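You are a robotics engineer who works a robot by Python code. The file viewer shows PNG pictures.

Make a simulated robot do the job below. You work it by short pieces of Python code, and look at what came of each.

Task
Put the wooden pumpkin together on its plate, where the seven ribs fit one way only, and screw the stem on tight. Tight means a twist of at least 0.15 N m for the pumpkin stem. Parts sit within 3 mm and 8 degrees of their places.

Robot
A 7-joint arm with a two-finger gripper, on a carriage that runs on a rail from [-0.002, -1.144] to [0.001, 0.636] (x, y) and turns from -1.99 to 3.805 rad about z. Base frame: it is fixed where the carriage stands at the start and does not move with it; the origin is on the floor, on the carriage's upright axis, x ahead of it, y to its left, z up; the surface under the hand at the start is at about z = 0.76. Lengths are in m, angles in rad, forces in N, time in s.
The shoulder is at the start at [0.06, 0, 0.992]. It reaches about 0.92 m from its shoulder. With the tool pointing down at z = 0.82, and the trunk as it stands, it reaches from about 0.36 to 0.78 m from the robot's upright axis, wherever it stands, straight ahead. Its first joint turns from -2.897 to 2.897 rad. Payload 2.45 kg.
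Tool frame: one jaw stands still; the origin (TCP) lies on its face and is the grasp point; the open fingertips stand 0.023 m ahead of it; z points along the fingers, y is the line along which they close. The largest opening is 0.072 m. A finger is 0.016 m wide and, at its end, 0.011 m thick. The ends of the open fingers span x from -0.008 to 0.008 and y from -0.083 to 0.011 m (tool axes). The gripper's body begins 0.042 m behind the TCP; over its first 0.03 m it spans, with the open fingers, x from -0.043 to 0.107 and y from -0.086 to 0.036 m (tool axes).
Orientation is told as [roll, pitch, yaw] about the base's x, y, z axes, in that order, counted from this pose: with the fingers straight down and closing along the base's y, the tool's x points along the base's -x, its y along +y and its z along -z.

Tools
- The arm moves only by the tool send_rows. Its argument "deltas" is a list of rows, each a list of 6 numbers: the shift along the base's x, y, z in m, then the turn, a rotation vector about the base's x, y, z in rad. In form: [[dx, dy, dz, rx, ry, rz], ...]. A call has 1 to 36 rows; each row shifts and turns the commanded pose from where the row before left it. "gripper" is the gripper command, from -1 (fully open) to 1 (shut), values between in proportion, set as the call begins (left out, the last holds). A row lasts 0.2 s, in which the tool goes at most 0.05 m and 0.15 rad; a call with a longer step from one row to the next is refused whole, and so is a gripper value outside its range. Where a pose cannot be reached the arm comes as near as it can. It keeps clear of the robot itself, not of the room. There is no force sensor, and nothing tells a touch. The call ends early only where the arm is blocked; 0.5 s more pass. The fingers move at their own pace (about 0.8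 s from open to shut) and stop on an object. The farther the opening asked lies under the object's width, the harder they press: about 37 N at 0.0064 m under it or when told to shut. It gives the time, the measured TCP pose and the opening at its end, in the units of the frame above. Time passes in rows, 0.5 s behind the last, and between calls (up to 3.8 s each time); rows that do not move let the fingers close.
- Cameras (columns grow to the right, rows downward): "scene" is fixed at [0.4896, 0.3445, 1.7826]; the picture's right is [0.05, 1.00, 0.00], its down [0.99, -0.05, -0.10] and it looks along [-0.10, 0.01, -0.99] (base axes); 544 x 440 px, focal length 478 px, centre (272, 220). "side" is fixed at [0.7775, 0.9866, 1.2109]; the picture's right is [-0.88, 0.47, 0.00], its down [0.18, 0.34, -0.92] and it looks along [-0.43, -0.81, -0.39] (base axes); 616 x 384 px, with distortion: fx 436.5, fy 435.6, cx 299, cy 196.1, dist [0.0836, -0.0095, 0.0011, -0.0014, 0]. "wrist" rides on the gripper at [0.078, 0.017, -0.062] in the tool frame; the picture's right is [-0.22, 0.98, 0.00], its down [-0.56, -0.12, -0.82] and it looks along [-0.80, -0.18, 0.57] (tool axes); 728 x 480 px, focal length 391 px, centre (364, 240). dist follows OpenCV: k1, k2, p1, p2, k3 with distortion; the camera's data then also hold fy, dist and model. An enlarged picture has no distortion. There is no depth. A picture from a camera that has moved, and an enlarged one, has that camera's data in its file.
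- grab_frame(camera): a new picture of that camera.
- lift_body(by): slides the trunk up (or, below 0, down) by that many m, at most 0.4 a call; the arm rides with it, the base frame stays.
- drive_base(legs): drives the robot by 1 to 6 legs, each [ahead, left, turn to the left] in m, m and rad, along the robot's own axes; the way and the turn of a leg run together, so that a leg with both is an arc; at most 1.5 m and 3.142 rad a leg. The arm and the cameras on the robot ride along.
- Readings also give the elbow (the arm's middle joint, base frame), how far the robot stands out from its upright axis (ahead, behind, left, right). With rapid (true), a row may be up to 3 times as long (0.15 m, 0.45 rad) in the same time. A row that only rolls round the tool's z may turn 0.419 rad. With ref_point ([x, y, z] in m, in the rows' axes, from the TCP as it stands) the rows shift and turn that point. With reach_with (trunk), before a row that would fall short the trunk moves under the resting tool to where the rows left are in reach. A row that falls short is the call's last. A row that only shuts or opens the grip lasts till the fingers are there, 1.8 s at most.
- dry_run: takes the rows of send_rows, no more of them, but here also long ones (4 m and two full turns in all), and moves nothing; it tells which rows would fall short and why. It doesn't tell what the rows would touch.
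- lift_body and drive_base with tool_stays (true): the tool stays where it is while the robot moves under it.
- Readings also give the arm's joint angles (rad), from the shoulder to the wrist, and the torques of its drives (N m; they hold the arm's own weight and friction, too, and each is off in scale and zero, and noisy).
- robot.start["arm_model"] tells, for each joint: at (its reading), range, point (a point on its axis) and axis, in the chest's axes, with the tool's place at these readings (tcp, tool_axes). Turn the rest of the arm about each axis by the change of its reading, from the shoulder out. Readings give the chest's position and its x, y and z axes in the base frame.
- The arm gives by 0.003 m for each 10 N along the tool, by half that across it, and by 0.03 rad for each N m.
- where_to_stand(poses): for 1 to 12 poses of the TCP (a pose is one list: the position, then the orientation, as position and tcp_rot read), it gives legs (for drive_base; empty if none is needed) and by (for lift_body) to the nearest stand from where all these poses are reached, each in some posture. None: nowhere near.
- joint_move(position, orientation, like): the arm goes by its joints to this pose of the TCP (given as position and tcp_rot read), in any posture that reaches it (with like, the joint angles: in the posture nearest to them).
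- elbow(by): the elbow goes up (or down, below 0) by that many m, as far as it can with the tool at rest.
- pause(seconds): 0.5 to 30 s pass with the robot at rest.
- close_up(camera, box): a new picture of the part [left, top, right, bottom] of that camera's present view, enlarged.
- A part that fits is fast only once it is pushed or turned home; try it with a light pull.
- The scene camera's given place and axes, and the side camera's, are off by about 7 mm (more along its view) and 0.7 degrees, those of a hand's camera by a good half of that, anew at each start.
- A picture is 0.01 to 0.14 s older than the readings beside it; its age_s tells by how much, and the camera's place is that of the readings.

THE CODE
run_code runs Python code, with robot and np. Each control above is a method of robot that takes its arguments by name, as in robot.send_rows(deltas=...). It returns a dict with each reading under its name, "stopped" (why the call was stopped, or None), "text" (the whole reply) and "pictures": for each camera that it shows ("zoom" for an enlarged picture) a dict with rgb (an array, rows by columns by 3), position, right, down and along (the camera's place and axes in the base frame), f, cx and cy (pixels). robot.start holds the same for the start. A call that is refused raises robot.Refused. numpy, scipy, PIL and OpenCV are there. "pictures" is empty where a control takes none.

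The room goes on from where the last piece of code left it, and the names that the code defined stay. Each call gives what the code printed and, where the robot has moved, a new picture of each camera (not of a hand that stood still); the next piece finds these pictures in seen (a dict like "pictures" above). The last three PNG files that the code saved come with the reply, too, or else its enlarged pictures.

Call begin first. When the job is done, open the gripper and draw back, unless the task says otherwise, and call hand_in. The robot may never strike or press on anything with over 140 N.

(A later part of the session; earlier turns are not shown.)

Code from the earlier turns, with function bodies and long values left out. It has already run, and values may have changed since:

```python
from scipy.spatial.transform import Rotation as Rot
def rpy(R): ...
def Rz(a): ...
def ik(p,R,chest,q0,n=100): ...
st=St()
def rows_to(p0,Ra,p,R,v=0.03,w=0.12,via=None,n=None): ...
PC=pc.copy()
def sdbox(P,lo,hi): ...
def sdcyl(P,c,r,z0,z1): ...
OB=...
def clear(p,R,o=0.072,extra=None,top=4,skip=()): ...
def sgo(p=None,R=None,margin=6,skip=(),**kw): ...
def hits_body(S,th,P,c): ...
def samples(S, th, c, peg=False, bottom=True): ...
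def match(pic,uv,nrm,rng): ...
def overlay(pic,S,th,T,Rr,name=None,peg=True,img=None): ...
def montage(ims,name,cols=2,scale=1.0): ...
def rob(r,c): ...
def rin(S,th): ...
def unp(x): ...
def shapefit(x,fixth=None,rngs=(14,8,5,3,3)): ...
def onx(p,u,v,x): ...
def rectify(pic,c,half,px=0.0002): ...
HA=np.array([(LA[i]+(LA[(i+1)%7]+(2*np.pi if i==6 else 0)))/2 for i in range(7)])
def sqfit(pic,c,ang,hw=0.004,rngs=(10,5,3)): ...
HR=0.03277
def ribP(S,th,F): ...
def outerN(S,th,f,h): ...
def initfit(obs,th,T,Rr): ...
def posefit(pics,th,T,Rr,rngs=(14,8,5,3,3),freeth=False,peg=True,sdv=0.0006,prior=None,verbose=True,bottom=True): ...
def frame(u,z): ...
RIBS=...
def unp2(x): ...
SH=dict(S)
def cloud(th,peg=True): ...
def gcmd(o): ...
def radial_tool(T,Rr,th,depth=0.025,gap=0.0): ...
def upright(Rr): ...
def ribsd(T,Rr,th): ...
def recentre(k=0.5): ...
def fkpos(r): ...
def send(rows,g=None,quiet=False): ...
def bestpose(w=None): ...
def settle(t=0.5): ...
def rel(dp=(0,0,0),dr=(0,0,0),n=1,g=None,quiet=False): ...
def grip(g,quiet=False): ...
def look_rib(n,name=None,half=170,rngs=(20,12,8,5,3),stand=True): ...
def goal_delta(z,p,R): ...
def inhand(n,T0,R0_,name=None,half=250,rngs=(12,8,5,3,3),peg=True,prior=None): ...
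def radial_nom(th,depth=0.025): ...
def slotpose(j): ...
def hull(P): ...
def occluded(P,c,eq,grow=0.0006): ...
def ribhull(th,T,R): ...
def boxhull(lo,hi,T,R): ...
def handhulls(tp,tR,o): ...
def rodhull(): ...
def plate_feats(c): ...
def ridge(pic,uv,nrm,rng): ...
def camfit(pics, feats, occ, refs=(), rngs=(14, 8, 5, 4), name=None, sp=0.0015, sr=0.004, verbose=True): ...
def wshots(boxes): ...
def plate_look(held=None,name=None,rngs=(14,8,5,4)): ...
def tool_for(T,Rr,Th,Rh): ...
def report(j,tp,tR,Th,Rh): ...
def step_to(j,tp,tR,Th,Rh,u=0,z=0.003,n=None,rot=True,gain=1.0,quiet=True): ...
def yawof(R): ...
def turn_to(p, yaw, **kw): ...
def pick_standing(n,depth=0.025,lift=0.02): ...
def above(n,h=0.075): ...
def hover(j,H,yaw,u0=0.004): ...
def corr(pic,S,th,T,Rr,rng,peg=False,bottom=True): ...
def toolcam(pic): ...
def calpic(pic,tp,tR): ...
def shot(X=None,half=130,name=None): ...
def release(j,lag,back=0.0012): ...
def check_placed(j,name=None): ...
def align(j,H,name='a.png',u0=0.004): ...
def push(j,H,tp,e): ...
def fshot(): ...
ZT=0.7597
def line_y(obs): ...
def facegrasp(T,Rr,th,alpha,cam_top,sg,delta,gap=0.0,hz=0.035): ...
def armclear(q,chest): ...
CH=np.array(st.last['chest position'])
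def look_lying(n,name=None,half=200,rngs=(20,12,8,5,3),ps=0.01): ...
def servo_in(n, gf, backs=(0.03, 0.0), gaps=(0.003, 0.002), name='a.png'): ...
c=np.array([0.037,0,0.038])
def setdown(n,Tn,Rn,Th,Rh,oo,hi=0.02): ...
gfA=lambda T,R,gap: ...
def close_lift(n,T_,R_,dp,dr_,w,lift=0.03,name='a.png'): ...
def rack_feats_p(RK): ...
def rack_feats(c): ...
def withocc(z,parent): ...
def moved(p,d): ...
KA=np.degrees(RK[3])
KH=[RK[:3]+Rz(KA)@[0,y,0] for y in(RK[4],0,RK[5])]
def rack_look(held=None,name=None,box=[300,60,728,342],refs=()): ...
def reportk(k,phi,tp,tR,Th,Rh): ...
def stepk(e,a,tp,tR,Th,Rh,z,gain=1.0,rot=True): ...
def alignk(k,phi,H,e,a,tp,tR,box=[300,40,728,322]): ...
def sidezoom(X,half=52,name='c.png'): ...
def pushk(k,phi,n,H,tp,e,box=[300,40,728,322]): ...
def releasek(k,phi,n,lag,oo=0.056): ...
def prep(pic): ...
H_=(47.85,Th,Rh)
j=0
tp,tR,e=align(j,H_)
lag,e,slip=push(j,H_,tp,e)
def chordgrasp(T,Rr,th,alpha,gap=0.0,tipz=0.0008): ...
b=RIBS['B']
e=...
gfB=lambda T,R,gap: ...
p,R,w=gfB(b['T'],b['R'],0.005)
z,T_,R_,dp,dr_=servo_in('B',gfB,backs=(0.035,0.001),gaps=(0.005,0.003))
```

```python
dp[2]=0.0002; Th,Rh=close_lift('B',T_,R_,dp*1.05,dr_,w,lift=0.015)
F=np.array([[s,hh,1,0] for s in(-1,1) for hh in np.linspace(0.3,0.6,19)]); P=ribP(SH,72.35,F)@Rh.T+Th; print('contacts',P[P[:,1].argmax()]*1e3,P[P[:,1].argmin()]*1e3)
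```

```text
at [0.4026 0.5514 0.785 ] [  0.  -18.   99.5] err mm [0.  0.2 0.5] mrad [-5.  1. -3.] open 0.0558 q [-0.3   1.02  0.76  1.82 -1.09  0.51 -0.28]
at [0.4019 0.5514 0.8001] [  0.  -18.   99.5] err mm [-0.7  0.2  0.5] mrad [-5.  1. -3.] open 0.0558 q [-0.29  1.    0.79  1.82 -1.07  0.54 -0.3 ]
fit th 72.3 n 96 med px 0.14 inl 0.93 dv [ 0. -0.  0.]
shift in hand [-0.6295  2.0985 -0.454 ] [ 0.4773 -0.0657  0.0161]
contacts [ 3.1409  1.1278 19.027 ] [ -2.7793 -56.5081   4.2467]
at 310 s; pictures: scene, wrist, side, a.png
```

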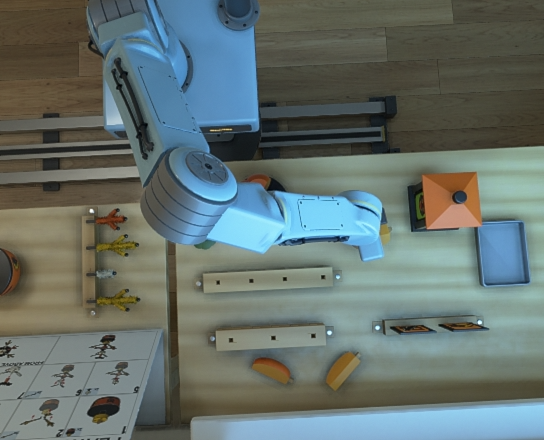

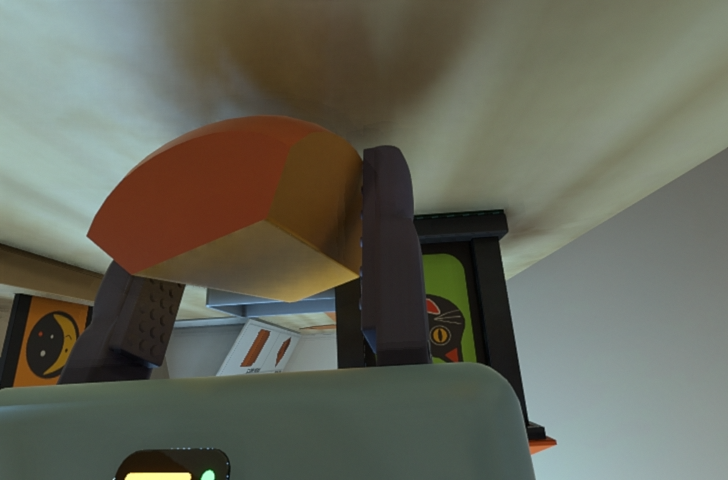

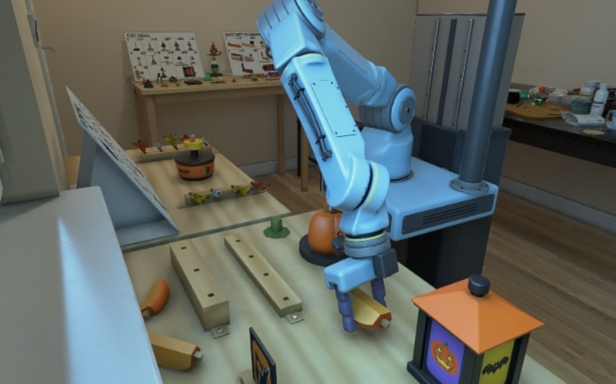

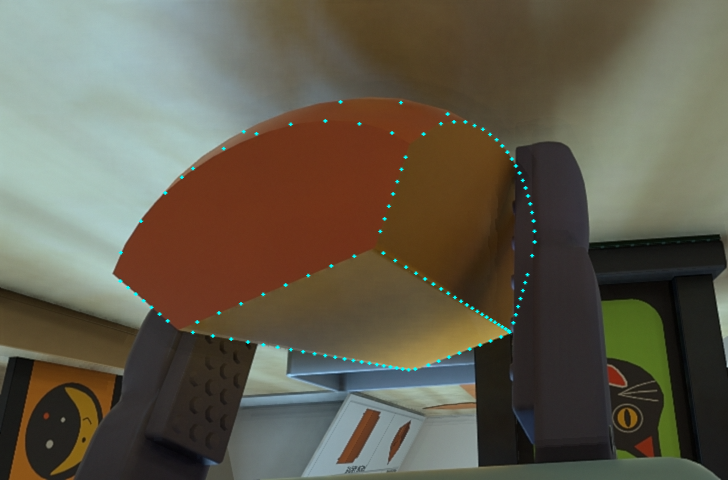

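```python
settle(3.0); T2,R2=inhand('B',Th,Rh); print('creep',(T2+R2@c-Th-Rh@c)*1e3,np.degrees(Rot.from_matrix(R2@Rh.T).as_rotvec()))
assert np.linalg.norm(Rot.from_matrix(R2@Rh.T).as_rotvec())<0.01
k=2; Rr=Rz(KA); p,R=tool_for(KH[k]-Rr@[HR,0,0],Rr,Th,Rh)
sgo([0.45,0.52,0.88],v=0.02,quiet=True)
print(robot.dry_run(deltas=rows_to(st.p,st.R,p+[0,0,0.085],R,0.04,0.14))['text'])
q=np.array(st.last['joint angles']); pp,RR=st.p.copy(),st.R.copy(); worst=[]
for w_ in rows_to(st.p,st.R,p+[0,0,0.085],R,0.04,0.1):
    pp=pp+w_[:3];RR=Rot.from_rotvec(w_[3:]).as_matrix()@RR; q,e=ik(pp,RR,CH,q); worst+=armclear(q,CH)
print(q.round(2),sorted(worst)[0]); assert sorted(worst)[0][0]>15
sgo(p+[0,0,0.085],R,v=0.02,w=0.07)
T2,R2=inhand('B',Th,Rh,'b.png'); print('creep',(T2+R2@c-Th-Rh@c)*1e3,np.degrees(Rot.from_matrix(R2@Rh.T).as_rotvec())); Th,Rh=T2,R2; HB_=(72.35,Th,Rh)
tp,tR=rack_look(HB_,'a.png'); e,a=reportk(k,0,tp,tR,Th,Rh)
q=np.array(st.last['joint angles']); q2,_=ik(p,R,CH,q); print(q2.round(2),armclear(q2,CH))
```

```text
fit th 72.3 n 96 med px 0.15 inl 0.94 dv [ 0.  0. -0.]
creep [-0.0193 -0.0144  0.0119] [ 0.0217 -0.0222  0.0048]
every row is in reach
[-0.58  0.79  0.15  1.83 -2.29  1.21 -0.9 ] (84, 'wristball', 'p3')
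clear [(52.7, 'cam', 'p3'), (64.9, 'mov', 'cards')] at [0.6173 0.4011 0.9271] [  0.7  68.8 164.8] err mm [-0.2 -0.6 -0.2] mrad [-7. -1. -2.] open 0.0558 q [-0.59  0.79  0.14  1.83 -2.28  1.21 -0.92]
fit th 72.3 n 97 med px 0.21 inl 0.94 dv [-0.  0. -0.]
creep [ 0.1412 -0.0179  0.0427] [0.0013 0.0952 0.1529]
cam n [140   0   0] med 0.33 inl 1.00 dx [ 0.5  1.1  1.2 -0.5 -1.   1.6] sd [0.2 0.2 0.3 1.5 1.9 0.9]
peg tip off hole (x,y,z) mm [ 0.57  1.21 74.14] tilt mrad [-2.9 -2.1 -1.4]
[-0.6   0.96  0.12  1.81 -2.4   1.27 -0.76] [(21, 'wristball', 'p3'), (28, 'wristball', 'p4')]
at 321 s; pictures: scene, wrist, side, b.png, a.png
```

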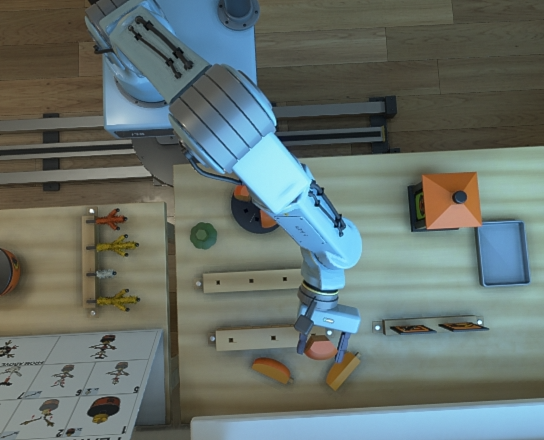

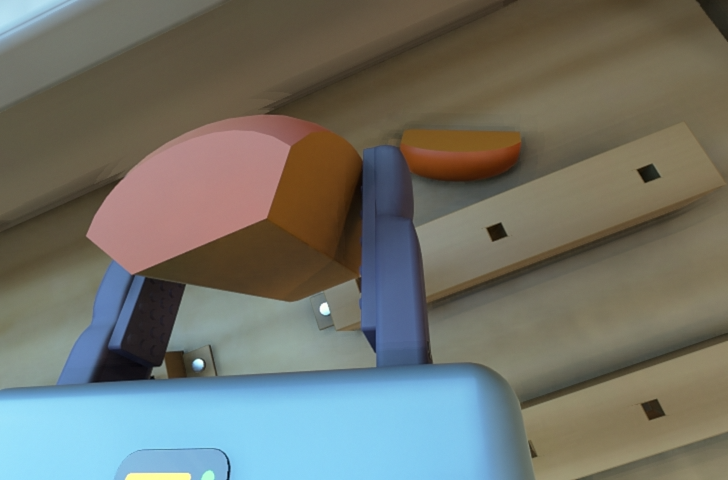

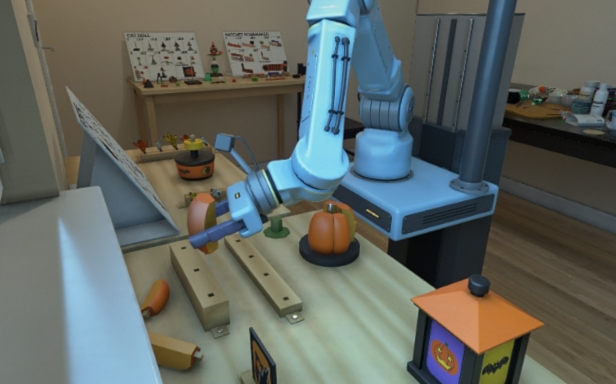

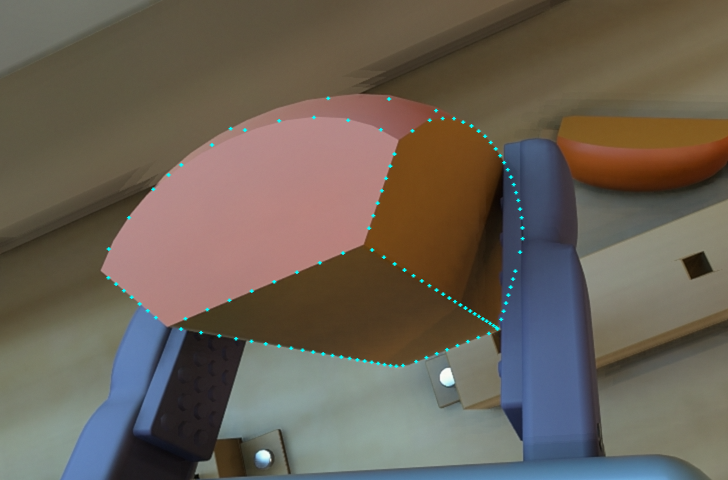

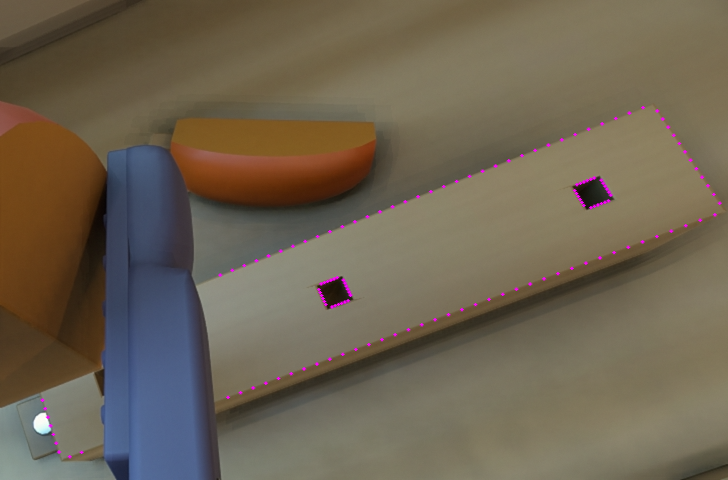

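```python
stepk(e,a,tp,tR,Th,Rh,0.025); tp,tR=rack_look(HB_); e,a=reportk(k,0,tp,tR,Th,Rh)
BX=[300,60,728,342]
tp,tR,e,a=alignk(k,0,HB_,e,a,tp,tR,BX); sidezoom(KH[k]+[0,0,0.02]); print(armclear(np.array(st.last['joint angles']),CH))
```

```text
cam n [116   0   0] med 0.36 inl 0.96 dx [ 0.   1.2  2.   0.4 -0.7  1.9] sd [0.2 0.2 0.3 1.6 1.9 0.7]
peg tip off hole (x,y,z) mm [ 0.27  0.74 25.61] tilt mrad [-2.6 -2.3 -0.7]
cam n [78  0  0] med 0.41 inl 0.92 dx [-0.   0.9  1.4 -0.1 -0.4  0.8] sd [0.1 0.2 0.3 1.9 2.  0.9]
peg tip off hole (x,y,z) mm [ 0.38 -0.41  2.29] tilt mrad [-2.8 -1.8 -0.9]
cam n [82  0  0] med 0.29 inl 0.93 dx [-0.2  0.4  1.5 -0.5 -0.3  1.2] sd [0.1 0.1 0.3 1.7 2.  0.9]
peg tip off hole (x,y,z) mm [-0.55 -0.35  3.33] tilt mrad [-2.4 -2.1 -1.1]
cam n [81  0  0] med 0.34 inl 0.93 dx [ 0.1  0.8  1.8 -0.4 -0.6  1. ] sd [0.1 0.2 0.3 1.8 2.  0.9]
peg tip off hole (x,y,z) mm [ 0.5  -0.52  3.04] tilt mrad [-2.9 -0.8 -1. ]
cam n [79  0  0] med 0.30 inl 0.92 dx [ 0.6  1.   1.4 -0.1 -0.6  1. ] sd [0.1 0.2 0.3 1.9 2.  0.9]
peg tip off hole (x,y,z) mm [-0.47  0.53  3.02] tilt mrad [-2.4 -0.6 -0.9]
cam n [79  0  0] med 0.33 inl 0.92 dx [ 0.3  0.4  1.7 -0.3 -0.6  0.7] sd [0.1 0.2 0.3 1.9 2.  0.9]
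peg tip off hole (x,y,z) mm [0.6  0.43 2.83] tilt mrad [-2.6 -1.2 -1. ]
[(31, 'wristball', 'p3'), (37, 'wristball', 'p4')]
at 328 s; pictures: scene, wrist, side, c.png
```

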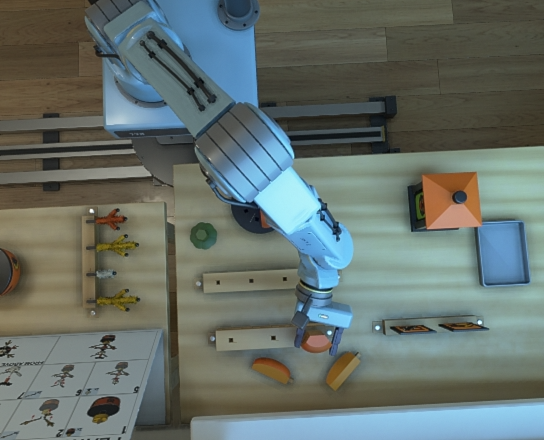

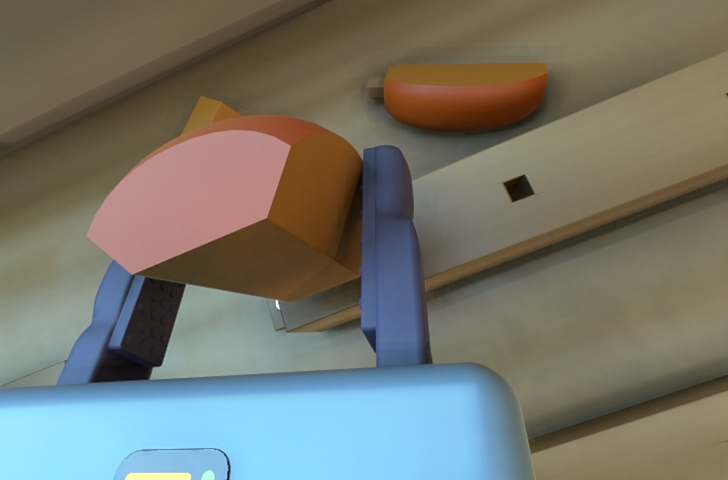

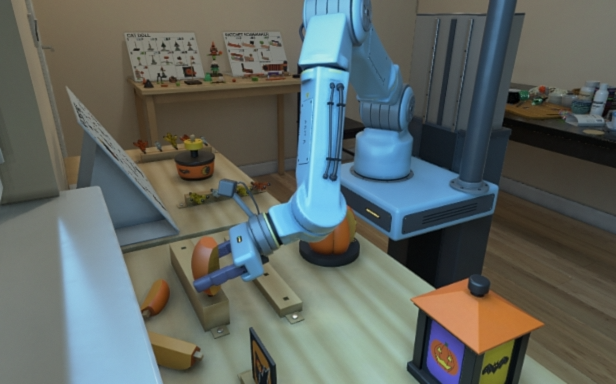

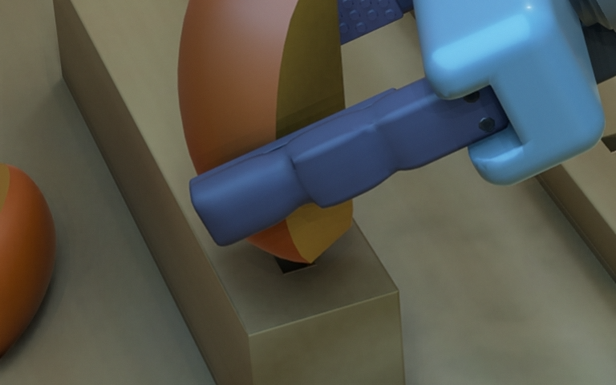

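```python
lag,e,a=pushk(k,0,'B',HB_,tp,e,BX)
```

```text
cam n [76  0  0] med 0.35 inl 0.92 dx [ 0.3  0.3  1.4 -0.2 -0.5  0.9] sd [0.1 0.2 0.3 1.9 2.  0.9]
lag mm -0.1 peg tip off hole (x,y,z) mm [-0.37  0.42 -2.93] tilt mrad [-3.1 -1.5 -1. ]
cam n [74  0  0] med 0.43 inl 0.91 dx [ 0.5  0.3  1.6 -0.2 -0.5  0.4] sd [0.1 0.1 0.3 1.9 2.  0.9]
lag mm 0.1 peg tip off hole (x,y,z) mm [ 0.11  0.18 -7.63] tilt mrad [-2.8 -1.1 -0.7]
cam n [71  0  0] med 0.48 inl 0.90 dx [ 0.1  0.9  2.2 -0.4 -0.7  0.7] sd [0.1 0.1 0.3 1.9 2.  1. ]
lag mm -0.4 peg tip off hole (x,y,z) mm [  0.14   0.16 -11.61] tilt mrad [-3.3 -1.2 -1. ]
cam n [71  0  0] med 0.46 inl 0.90 dx [ 0.5  0.4  2.  -0.4 -0.6  0.6] sd [0.1 0.1 0.3 1.9 2.  1. ]
lag mm -1.1 peg tip off hole (x,y,z) mm [  0.17   0.2  -11.76] tilt mrad [ 0.2 -4.5 -1.2]
fit th 72.3 n 96 med px 0.23 inl 0.93 dv [ 0. -0. -0.]
slip [-0.06  0.03  0.03] [ 2. -5. -2.]
peg tip off hole (x,y,z) mm [ -0.06   0.16 -11.82] tilt mrad [0.  0.2 1.7]
at 333 s; pictures: scene, wrist, side, b.png, c.png
```

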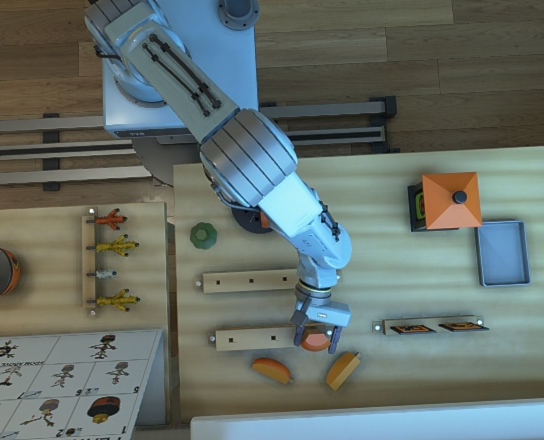

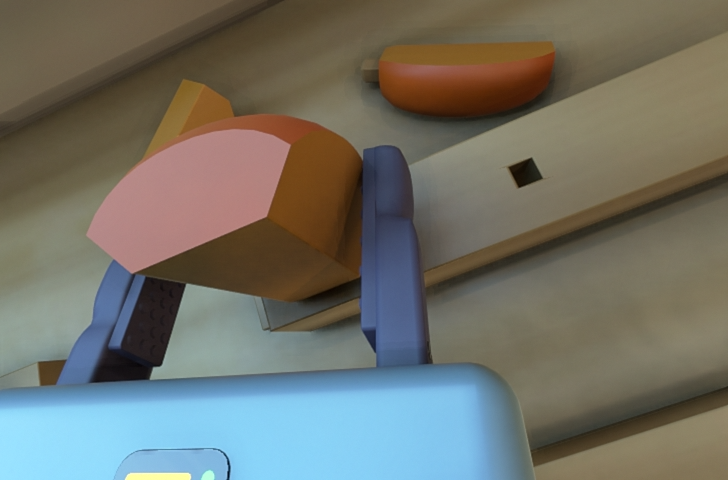

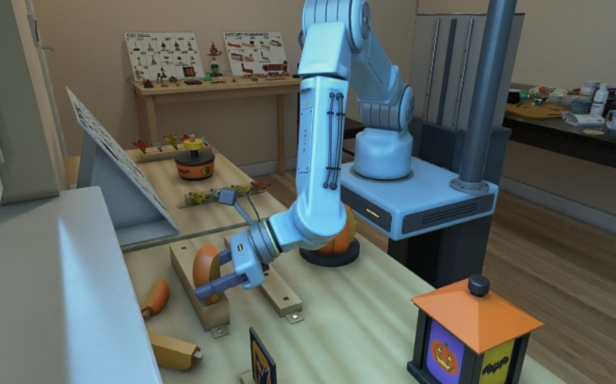

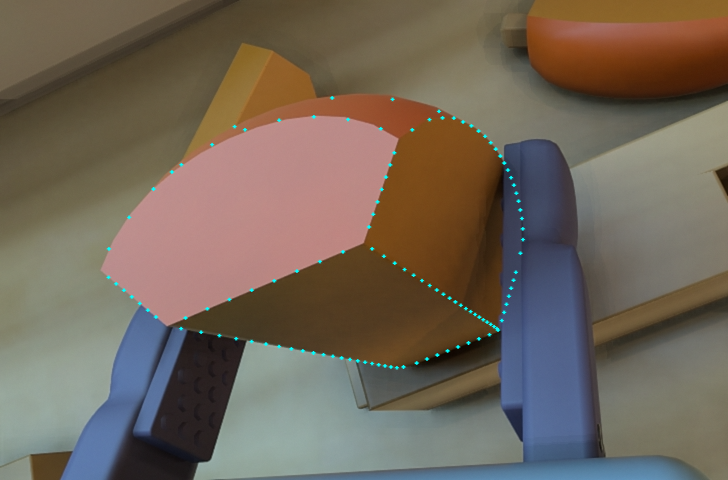

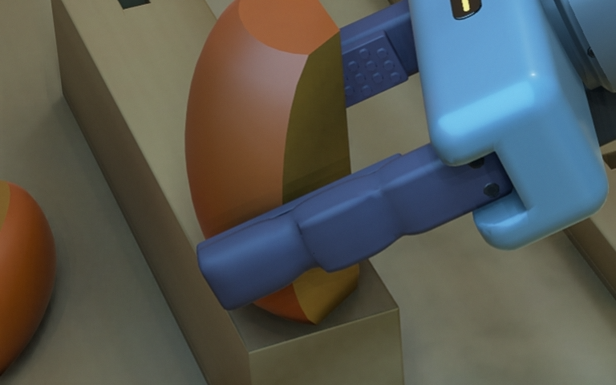

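```python
def releasek(k,phi,n,lag,oo=0.056):
    rel([0,0,-lag*0.8],quiet=True); grip(gcmd(oo),quiet=True); rel(st.R[:,1]*0.006,quiet=True); st.held=None
    Rr=Rz(phi+KA); RIBS[n]['T'],RIBS[n]['R']=KH[k]-Rr@[HR,0,0],Rr; OB[n]=ribsd(RIBS[n]['T'],Rr,RIBS[n]['th'])
    st.K=0.4; sgo(st.p-st.R[:,2]*0.012+[0,0,0.04],margin=2,v=0.015)
    sgo(st.p-st.R[:,2]*0.015+[0,0,0.055],margin=3)
releasek(k,0,'B',lag,0.072)
p,R=above('B'); sgo(p+[-0.03,0,0.02],R,w=0.1,quiet=True); sgo(p,R)
H_=pick_standing('B',depth=0.024)
```

```text
clear [(4.7, 'fix', 'B'), (7.0, 'mov', 'B')] at [0.6048 0.3984 0.8857] [  0.   68.6 164.3] err mm [0.4 0.2 0.8] mrad [-2. -0. -1.] open 0.0721 q [-0.61  0.86  0.13  1.86 -2.35  1.25 -0.81]
clear [(9.2, 'fix', 'B'), (13.7, 'mov', 'B')] at [0.5918 0.402  0.9474] [  0.1  68.6 164.3] err mm [ 0.7 -0.1  1.8] mrad [-3.  0. -2.] open 0.0721 q [-0.61  0.72  0.16  1.9  -2.26  1.24 -0.92]
clear [(25.2, 'fix', 'B'), (29.4, 'mov', 'B')] at [0.6101 0.4251 0.9338] [ 0.1  0.4 89.8] err mm [-0.3 -0.4  0.1] mrad [-7.  2.  2.] open 0.0721 q [-0.18  0.92  0.64  1.24 -0.94  1.37 -1.1 ]
fit th 72.3 n 90 med px 0.23 inl 0.90 dv [ 0. -0.  0.]
[ -0.4901   0.0152 -14.9887] [ 4.9165 -0.2582 17.4247]
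fit th 72.3 n 94 med px 0.22 inl 0.91 dv [0. 0. 0.]
[ -0.344   -0.5925 -58.0313] [ 4.5412  0.5296 -2.4551]
fit th 72.3 n 102 med px 0.43 inl 0.87 dv [-0.  0. -0.]
[ 2.4279 -0.641  -1.1322] [ 4.5795  0.9892 -0.008 ]
at [0.6117 0.4243 0.8602] [-0.1  0.3 90.8] err mm [-0.6 -0.5  0.6] mrad [-6. -1.  3.] open 0.0365 q [-0.17  1.02  0.64  1.29 -0.97  1.22 -1.02]
at [0.6113 0.425  0.8976] [ 0.1  0.2 90.9] err mm [-1.   0.2  0. ] mrad [-4.  1.  5.] open 0.0365 q [-0.17  0.96  0.65  1.27 -0.96  1.3  -1.07]
fit th 72.3 n 98 med px 0.38 inl 0.87 dv [0. 0. 0.]
in hand [-0.8121  0.7984 -0.3109] [-4.0221 -8.4089  0.8668]
at 350 s; pictures: scene, wrist, side, a.png
```

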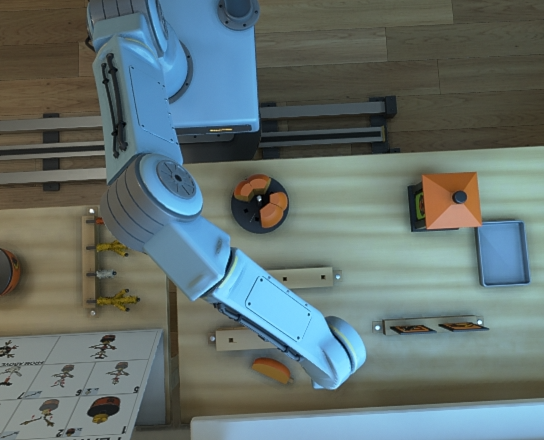

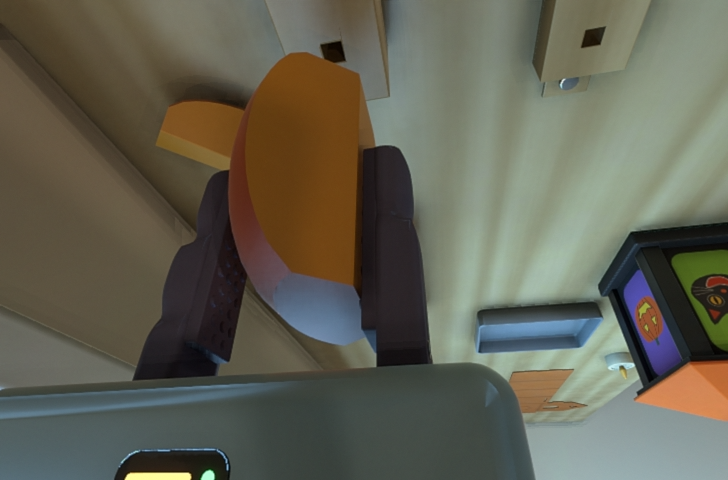

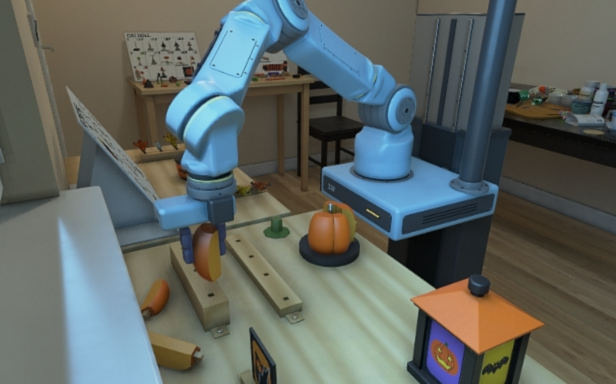

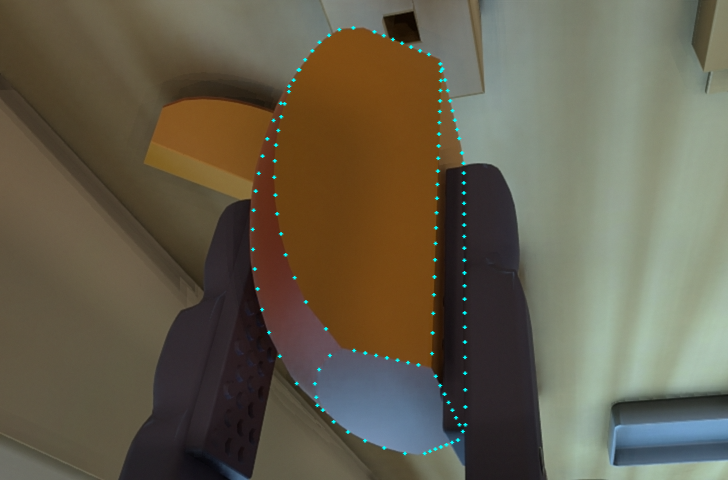

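```python
j=1; hover(j,H_,np.degrees(HA[j])+90)
Th,Rh=inhand('B',H_[1],H_[2],'b.png',peg=False,rngs=(6,4,3)); print((Th+Rh@[HR,0,-0.012]-H_[1]-H_[2]@[HR,0,-0.012])*1e3,Rot.from_matrix(Rh@H_[2].T).as_rotvec()*1e3)
tp,tR,e=align(j,H_)
```

```text
clear [(16.7, 'held', 'p0'), (21.9, 'held', 'rod')] at [0.36   0.3099 0.9314] [ 0.   0.8 22.5] err mm [ 0.6  0.1 -0.4] mrad [2. 7. 5.] open 0.0365 q [-0.08  0.34  0.57  2.3  -0.5   0.69  0.32]
fit th 72.3 n 98 med px 0.36 inl 0.83 dv [ 0.  0. -0.]
[-0.0503 -0.0082  0.0291] [-0.0312 -0.0216  0.0436]
cam n [ 29   6 131] med 0.25 inl 0.99 dx [ 0.5  0.3 -1.1 -0.7 -1.8 -0. ] sd [0.3 0.3 0.4 2.2 1.7 2.5]
peg tip off hole (u,t,z) mm [ 3.53  0.93 86.73] tilt mrad [-4.7  3.   5.5]
cam n [ 17   4 142] med 0.25 inl 0.99 dx [ 0.3  0.  -0.8 -0.2 -1.1  0.1] sd [0.2 0.3 0.3 2.1 1.7 2.3]
peg tip off hole (u,t,z) mm [ 3.8  -0.44 70.5 ] tilt mrad [ 2.1  0.1 -3.7]
cam n [  7   0 131] med 0.27 inl 1.00 dx [ 0.1  0.1 -0.4  0.7 -0.6 -3. ] sd [0.2 0.1 0.1 1.7 2.9 2.6]
peg tip off hole (u,t,z) mm [ 3.3  -0.74 20.79] tilt mrad [ 1.4  0.9 -6.6]
cam n [  7   0 104] med 0.24 inl 1.00 dx [ 0.4  0.1  0.1  0.3 -1.1 -3. ] sd [0.2 0.1 0.1 1.6 3.1 2.9]
peg tip off hole (u,t,z) mm [0.17 1.03 3.3 ] tilt mrad [ 2.   1.3 -7.2]
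cam n [  7   0 107] med 0.25 inl 1.00 dx [ 0.3 -0.  -0.4  0.7 -0.8 -2.7] sd [0.2 0.1 0.1 1.6 2.9 2.9]
peg tip off hole (u,t,z) mm [-0.25  0.19  3.21] tilt mrad [ 2.5  0.9 -7.5]
at 361 s; pictures: scene, wrist, side, b.png, a.png
```

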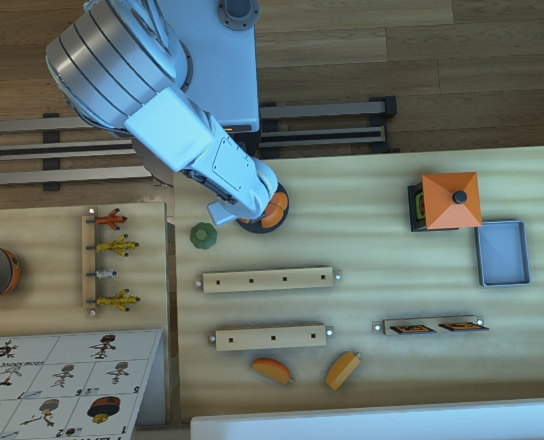

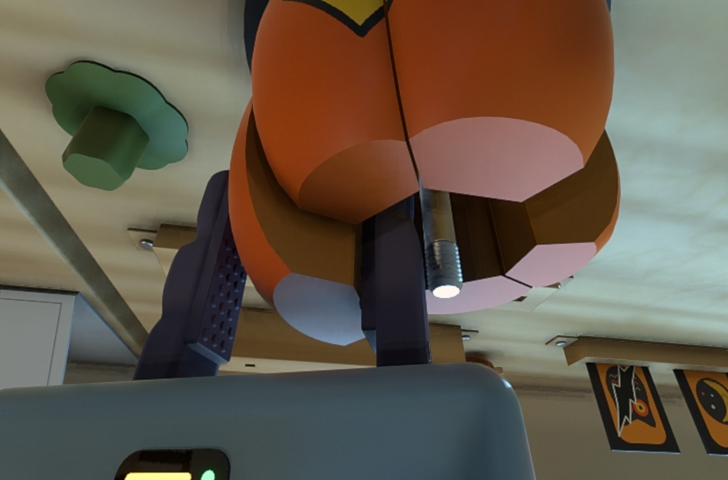

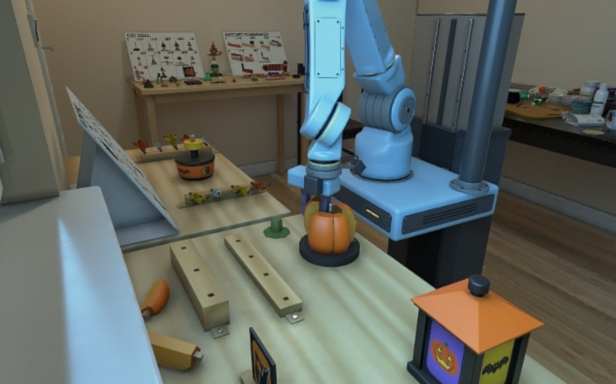

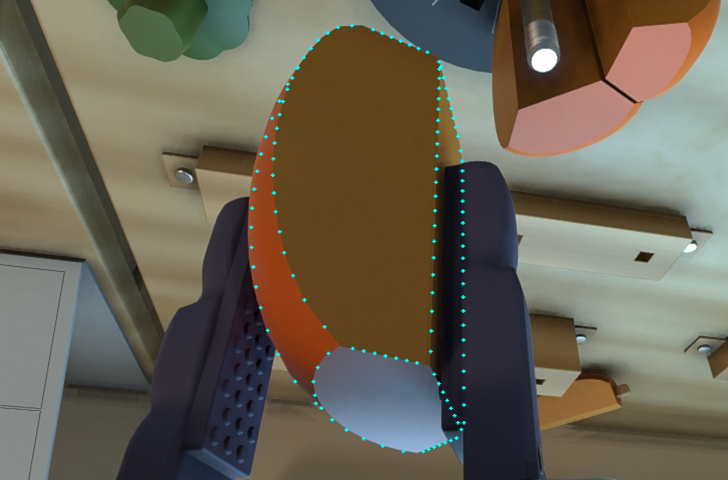

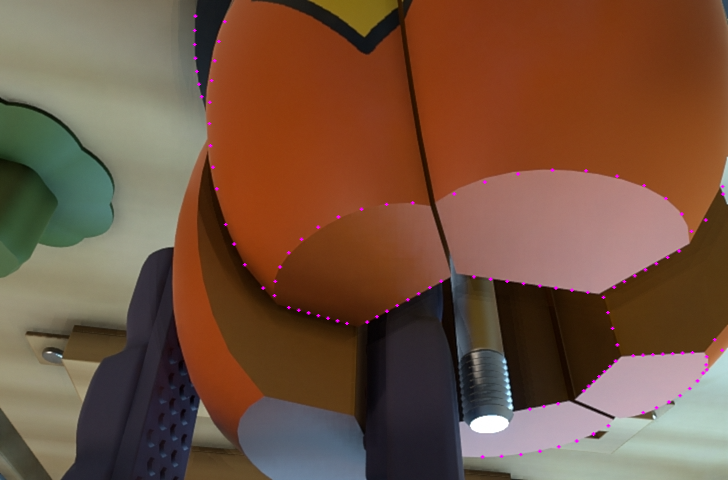

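```python
lag,e,slip=push(j,H_,tp,e)
sidezoom(PC+[0,0,0.05],60,'c.png');
```

```text
cam n [ 6  0 97] med 0.29 inl 1.00 dx [-0.1  0.2  0.1  0.9 -1.1 -2.6] sd [0.2 0.1 0.1 1.6 3.2 3. ]
lag mm 0.0 peg tip off hole (u,t,z) mm [ 0.15  0.19 -3.03] tilt mrad [ 1.6  0.9 -7.2]
cam n [ 6  0 90] med 0.22 inl 1.00 dx [ 0.5  0.4 -0.7  1.3 -0.3 -2.8] sd [0.2 0.1 0.1 1.5 3.2 3.1]
lag mm 0.4 peg tip off hole (u,t,z) mm [ 0.08  0.23 -8.45] tilt mrad [ 1.2  1.3 -5.7]
cam n [ 6  0 82] med 0.22 inl 1.00 dx [ 0.4  0.2 -0.   1.6  0.1 -3.2] sd [0.2 0.1 0.1 1.6 3.1 3.2]
lag mm -0.5 peg tip off hole (u,t,z) mm [  0.09   0.1  -11.99] tilt mrad [ 0.4  1.2 -6.1]
cam n [ 6  0 80] med 0.23 inl 1.00 dx [-0.   0.2  0.2  1.   0.1 -2.4] sd [0.2 0.1 0.1 1.6 3.1 3.2]
lag mm -3.0 peg tip off hole (u,t,z) mm [  0.08   0.07 -12.01] tilt mrad [ 3.6 -1.4 -5.9]
fit th 72.4 n 37 med px 0.52 inl 0.92 dv [ 0. -0.  0.]
slip at top [ 0.33  0.06 -0.07] [ 5. 11.  7.]
at 366 s; pictures: scene, wrist, side, b.png, c.png
```

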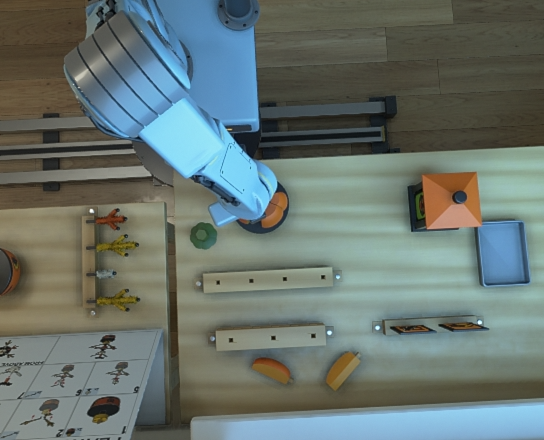

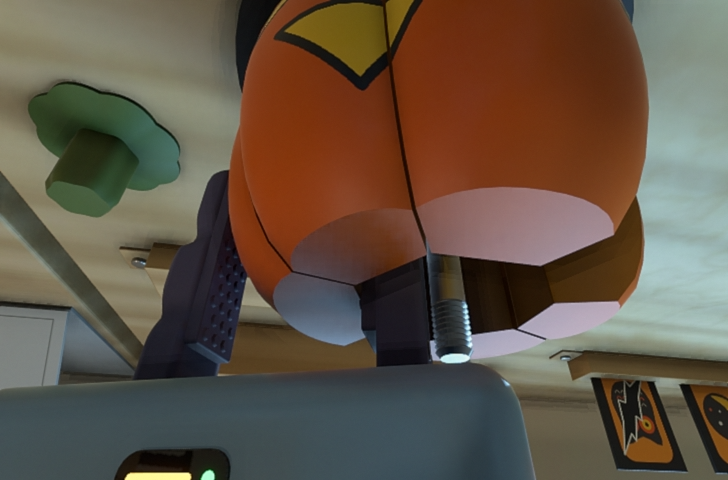

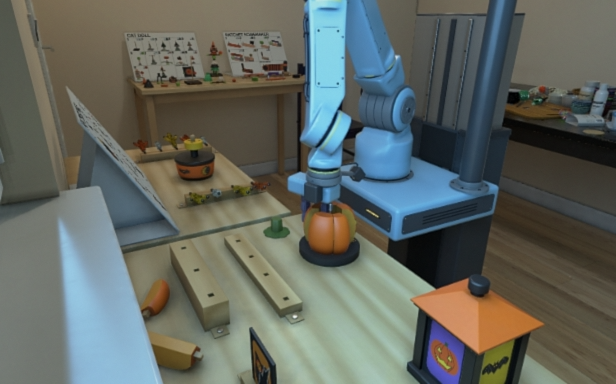

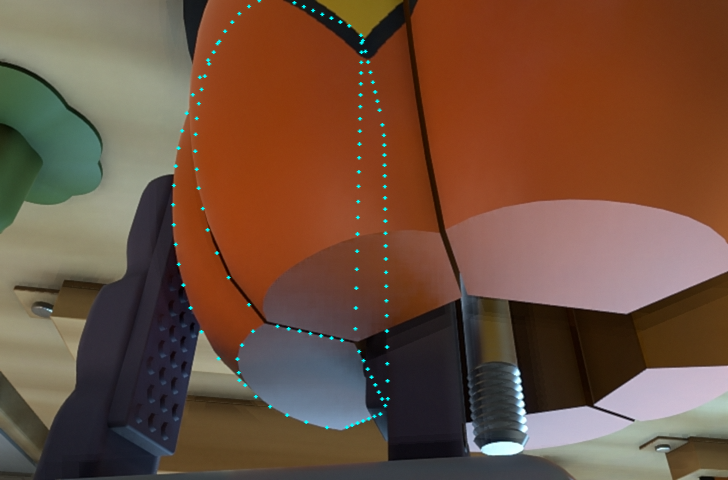

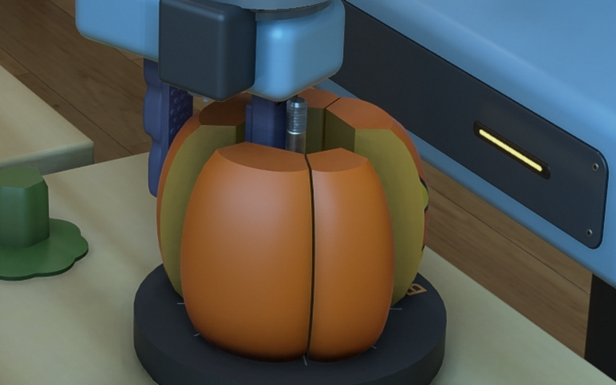

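```python
release(j,lag,0.001); sgo(st.p+st.R[:,1]*0.015+st.R[:,0]*0.01+[0,0,0.005]); check_placed(j,'c.png')
def radialgrasp(T,Rr,th,alpha,sg,fixed_inner,delta,gap=0.0,hz=0.036):
    # hand comes along sg*t, leaning to the rib's top end by alpha
    al=np.radians(alpha); zt=np.array([0,sg*np.cos(al),-np.sin(al)]); yt=np.array([-1.,0,0]) if fixed_inner else np.array([1.,0,0]); xt=np.cross(yt,zt)
    ri=rin(SH,th); ro=SH['R'].max(); p=np.array([ri if fixed_inner else ro,0,hz])+yt*gap+zt*(delta-0.023)
    return T+Rr@p,Rr@np.c_[xt,yt,zt],ro-ri
b=RIBS['C']; print('C')
for fi in(True,False):
    for al in(20,30,40,50,60):
        p,R,w=radialgrasp(b['T'],b['R'],34.06,al,1,fi,0.002,0.002); q,e=ik(p,R,CH,np.array([-0.4,1.0,0,1.2,-0.3,1.0,0.5 if fi else -1.5]))
        print(fi,al,p,np.degrees(rpy(R)).round(0),clear(p,R,0.042,top=4,skip=('C',)),q.round(1),round(e,3),armclear(q,CH)[0])
b=RIBS['D']; print('D')
for ct in(True,False):
    for al in(10,0,-10,-20,-30):
        p,R,w=facegrasp(b['T'],b['R'],44.15,al,ct,1,0.007,0.002); q,e=ik(p,R,CH,np.array([-0.4,1.0,0,1.2,-0.3,1.0,-1.5 if ct else 1]))
        print(ct,al,p,np.degrees(rpy(R)).round(0),clear(p,R,0.043,top=4,skip=('D',)),q.round(1),round(e,3),armclear(q,CH)[0])
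```

```text
cam n [ 6  0 95] med 0.43 inl 1.00 dx [ 0.7  0.4 -0.  -1.3  0.5 -2.8] sd [0.2 0.1 0.1 1.6 3.1 3.5]
tool in slot frame [19.0006 -1.2085 53.5476] rin 18.845955609424788
at [0.356  0.3144 0.9012] [-0.2  0.3 22.1] err mm [-1.  -0.1 -0.8] mrad [3. 4. 3.] open 0.0503 q [-0.15  0.4   0.51  2.33 -0.56  0.57  0.47]
clear [(13.4, 'fix', 'rod'), (25.0, 'fix', 'p0')] at [0.3409 0.3254 0.9074] [-0.2  0.3 22.1] err mm [-1.3  0.7  0.5] mrad [3. 4. 3.] open 0.0503 q [-0.18  0.38  0.52  2.35 -0.55  0.58  0.5 ]
cam n [ 13   0 182] med 0.25 inl 1.00 dx [ 0.4 -0.8 -0.9  0.5 -0.1 -1. ] sd [0.2 0.2 0.2 1.7 2.1 2.8]
fit th 72.4 n 64 med px 0.28 inl 0.97 dv [ 0.  0. -0.]
top off [-0.59 -0.75  0.68] tilt deg [-1.22  0.28 -1.55]
C
True 20 [0.7106 0.3257 0.7856] [ -18.   19. -124.] [(-21.0, 'cam', 'wall'), (-15.8, 'wr', 'sill'), (-10.7, 'arm', 'sill'), (-8.1, 'cam', 'sill')] [-0.2  1.2 -0.1  1.   0.3  1.2  1.6] 0.0 (-53, 'wristball', 'sill')
True 30 [0.7086 0.3229 0.7841] [ -19.   28. -127.] [(-15.2, 'cam', 'sill'), (-14.1, 'wr', 'sill'), (-11.8, 'arm', 'sill'), (-11.5, 'cam', 'wall')] [-0.2  1.2 -0.   1.1  0.5  1.1  1.5] 0.0 (-43, 'wristball', 'sill')
True 40 [0.7067 0.3205 0.7821] [ -21.   38. -131.] [(-19.8, 'wr', 'board'), (-16.0, 'cam', 'sill'), (-14.3, 'wr', 'sill'), (-8.5, 'arm', 'sill')] [-0.   1.1  0.1  1.3  0.7  0.9  1.3] 0.0 (-24, 'wristball', 'sill')
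True 50 [0.7048 0.3186 0.7797] [ -25.   47. -137.] [(-35.6, 'wr', 'board'), (-15.7, 'cam', 'sill'), (-4.1, 'body', 'rack1'), (-3.3, 'fix', 'table')] [0.1 1.2 0.3 1.3 0.9 0.8 1.1] 0.0 (-20, 'fore', 'board')
True 60 [0.7031 0.3171 0.7768] [ -31.   56. -144.] [(-40.6, 'wr', 'board'), (-13.4, 'body', 'rack1'), (-8.1, 'side', 'rack1'), (-7.7, 'cam', 'sill')] [0.2 1.2 0.5 1.4 1.  0.7 0.9] 0.0 (-34, 'fore', 'board')
False 20 [0.6782 0.3426 0.7966] [ 18. -19.  56.] [(-15.0, 'wr', 'sill'), (-2.5, 'cam', 'rack1'), (-1.7, 'mov', 'table'), (13.5, 'fix', 'rack1')] [-0.1  1.1  0.2  1.2  0.1  1.  -1.3] 0.0 (-21, 'wristball', 'sill')
False 30 [0.6763 0.3399 0.7952] [ 19. -28.  53.] [(-15.8, 'cam', 'rack1'), (-2.8, 'mov', 'table'), (-1.1, 'wr', 'sill'), (9.0, 'arm', 'rack1')] [-0.   1.1  0.3  1.3  0.2  0.8 -1.4] 0.0 (-9, 'wristball', 'sill')
False 40 [0.6743 0.3375 0.7932] [ 21. -38.  49.] [(-20.5, 'cam', 'rack1'), (-10.6, 'arm', 'rack1'), (-3.7, 'mov', 'table'), (-1.2, 'cam', 'table')] [ 0.1  1.1  0.5  1.4  0.4  0.6 -1.5] 0.0 (6, 'fore', 'board')
False 50 [0.6725 0.3355 0.7907] [ 25. -47.  43.] [(-22.5, 'cam', 'table'), (-20.9, 'cam', 'rack1'), (-20.1, 'arm', 'rack1'), (-9.2, 'wr', 'board')] [ 0.3  1.2  0.7  1.5  0.5  0.5 -1.7] 0.0 (-10, 'fore', 'board')
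False 60 [0.6707 0.3341 0.7878] [ 31. -56.  36.] [(-42.5, 'cam', 'table'), (-20.7, 'arm', 'rack1'), (-17.6, 'cam', 'rack1'), (-15.5, 'wr', 'rack1')] [ 0.4  1.4  0.9  1.6  0.5  0.3 -1.8] 0.0 (-17, 'wristball', 'board')
D
True 10 [0.6836 0.4674 0.7887] [-10.  -7. 135.] [(-5.0, 'wr', 'sill'), (3.7, 'fix', 'table'), (12.6, 'mov', 'table'), (13.1, 'arm', 'sill')] [-0.4  1.2  0.3  0.9 -0.4  1.1 -2.1] 0.0 (-4, 'wristball', 'sill')
True 0 [0.6817 0.4694 0.7888] [ -9.   3. 134.] [(4.2, 'fix', 'table'), (11.1, 'cam', 'sill'), (12.0, 'body', 'sill'), (13.0, 'mov', 'table')] [-0.4  1.2  0.2  1.  -0.5  1.  -2. ] 0.0 (18, 'wristball', 'sill')
True -10 [0.6798 0.4714 0.7884] [-10.  13. 132.] [(3.0, 'fix', 'table'), (9.3, 'cam', 'sill'), (11.6, 'body', 'sill'), (11.8, 'mov', 'table')] [-0.6  1.2  0.   1.  -0.5  0.9 -1.8] 0.0 (38, 'wristball', 'sill')
True -20 [0.678  0.4734 0.7875] [-10.  23. 130.] [(2.1, 'fix', 'table'), (10.9, 'mov', 'table'), (14.2, 'side', 'cards'), (14.5, 'body', 'rack1')] [-0.7  1.2 -0.1  1.1 -0.6  0.9 -1.6] 0.0 (36, 'wristball', 'cards')
True -30 [0.6765 0.4754 0.7862] [-11.  33. 128.] [(1.4, 'fix', 'table'), (1.7, 'body', 'cards'), (2.2, 'side', 'cards'), (3.2, 'wr', 'cards')] [-0.8  1.2 -0.3  1.1 -0.7  0.9 -1.5] 0.0 (16, 'wristball', 'cards')
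False 10 [0.7111 0.4941 0.7951] [ 10.   7. -45.] [(-14.9, 'wr', 'sill'), (1.8, 'cam', 'cards'), (3.0, 'mov', 'table'), (11.9, 'fix', 'table')] [-0.5  1.4  0.1  0.5 -0.3  1.3  0.9] 0.0 (-22, 'wristball', 'sill')
False 0 [0.7091 0.4961 0.7952] [  9.  -3. -46.] [(-14.8, 'cam', 'cards'), (-2.6, 'wr', 'sill'), (3.5, 'mov', 'table'), (9.7, 'arm', 'cards')] [-0.5  1.3 -0.   0.7 -0.3  1.2  1. ] 0.0 (-3, 'wristball', 'sill')
False -10 [0.7072 0.4981 0.7948] [ 10. -13. -48.] [(-22.3, 'cam', 'cards'), (-6.1, 'arm', 'cards'), (2.3, 'mov', 'table'), (7.3, 'wr', 'sill')] [-0.6  1.3 -0.1  0.7 -0.4  1.1  1.2] 0.0 (15, 'wristball', 'sill')
False -20 [0.7055 0.5001 0.7939] [ 10. -23. -50.] [(-22.3, 'cam', 'cards'), (-19.4, 'arm', 'cards'), (1.4, 'mov', 'table'), (3.8, 'wr', 'cards')] [-0.7  1.3 -0.3  0.8 -0.5  1.   1.3] 0.0 (31, 'wristball', 'sill')
False -30 [0.7039 0.5021 0.7926] [ 11. -33. -52.] [(-22.2, 'cam', 'cards'), (-21.8, 'arm', 'cards'), (-8.9, 'wr', 'cards'), (0.7, 'mov', 'table')] [-0.8  1.3 -0.4  0.8 -0.5  1.   1.4] 0.0 (17, 'wristball', 'cards')
at 371 s; pictures: scene, wrist, side, c.png
```

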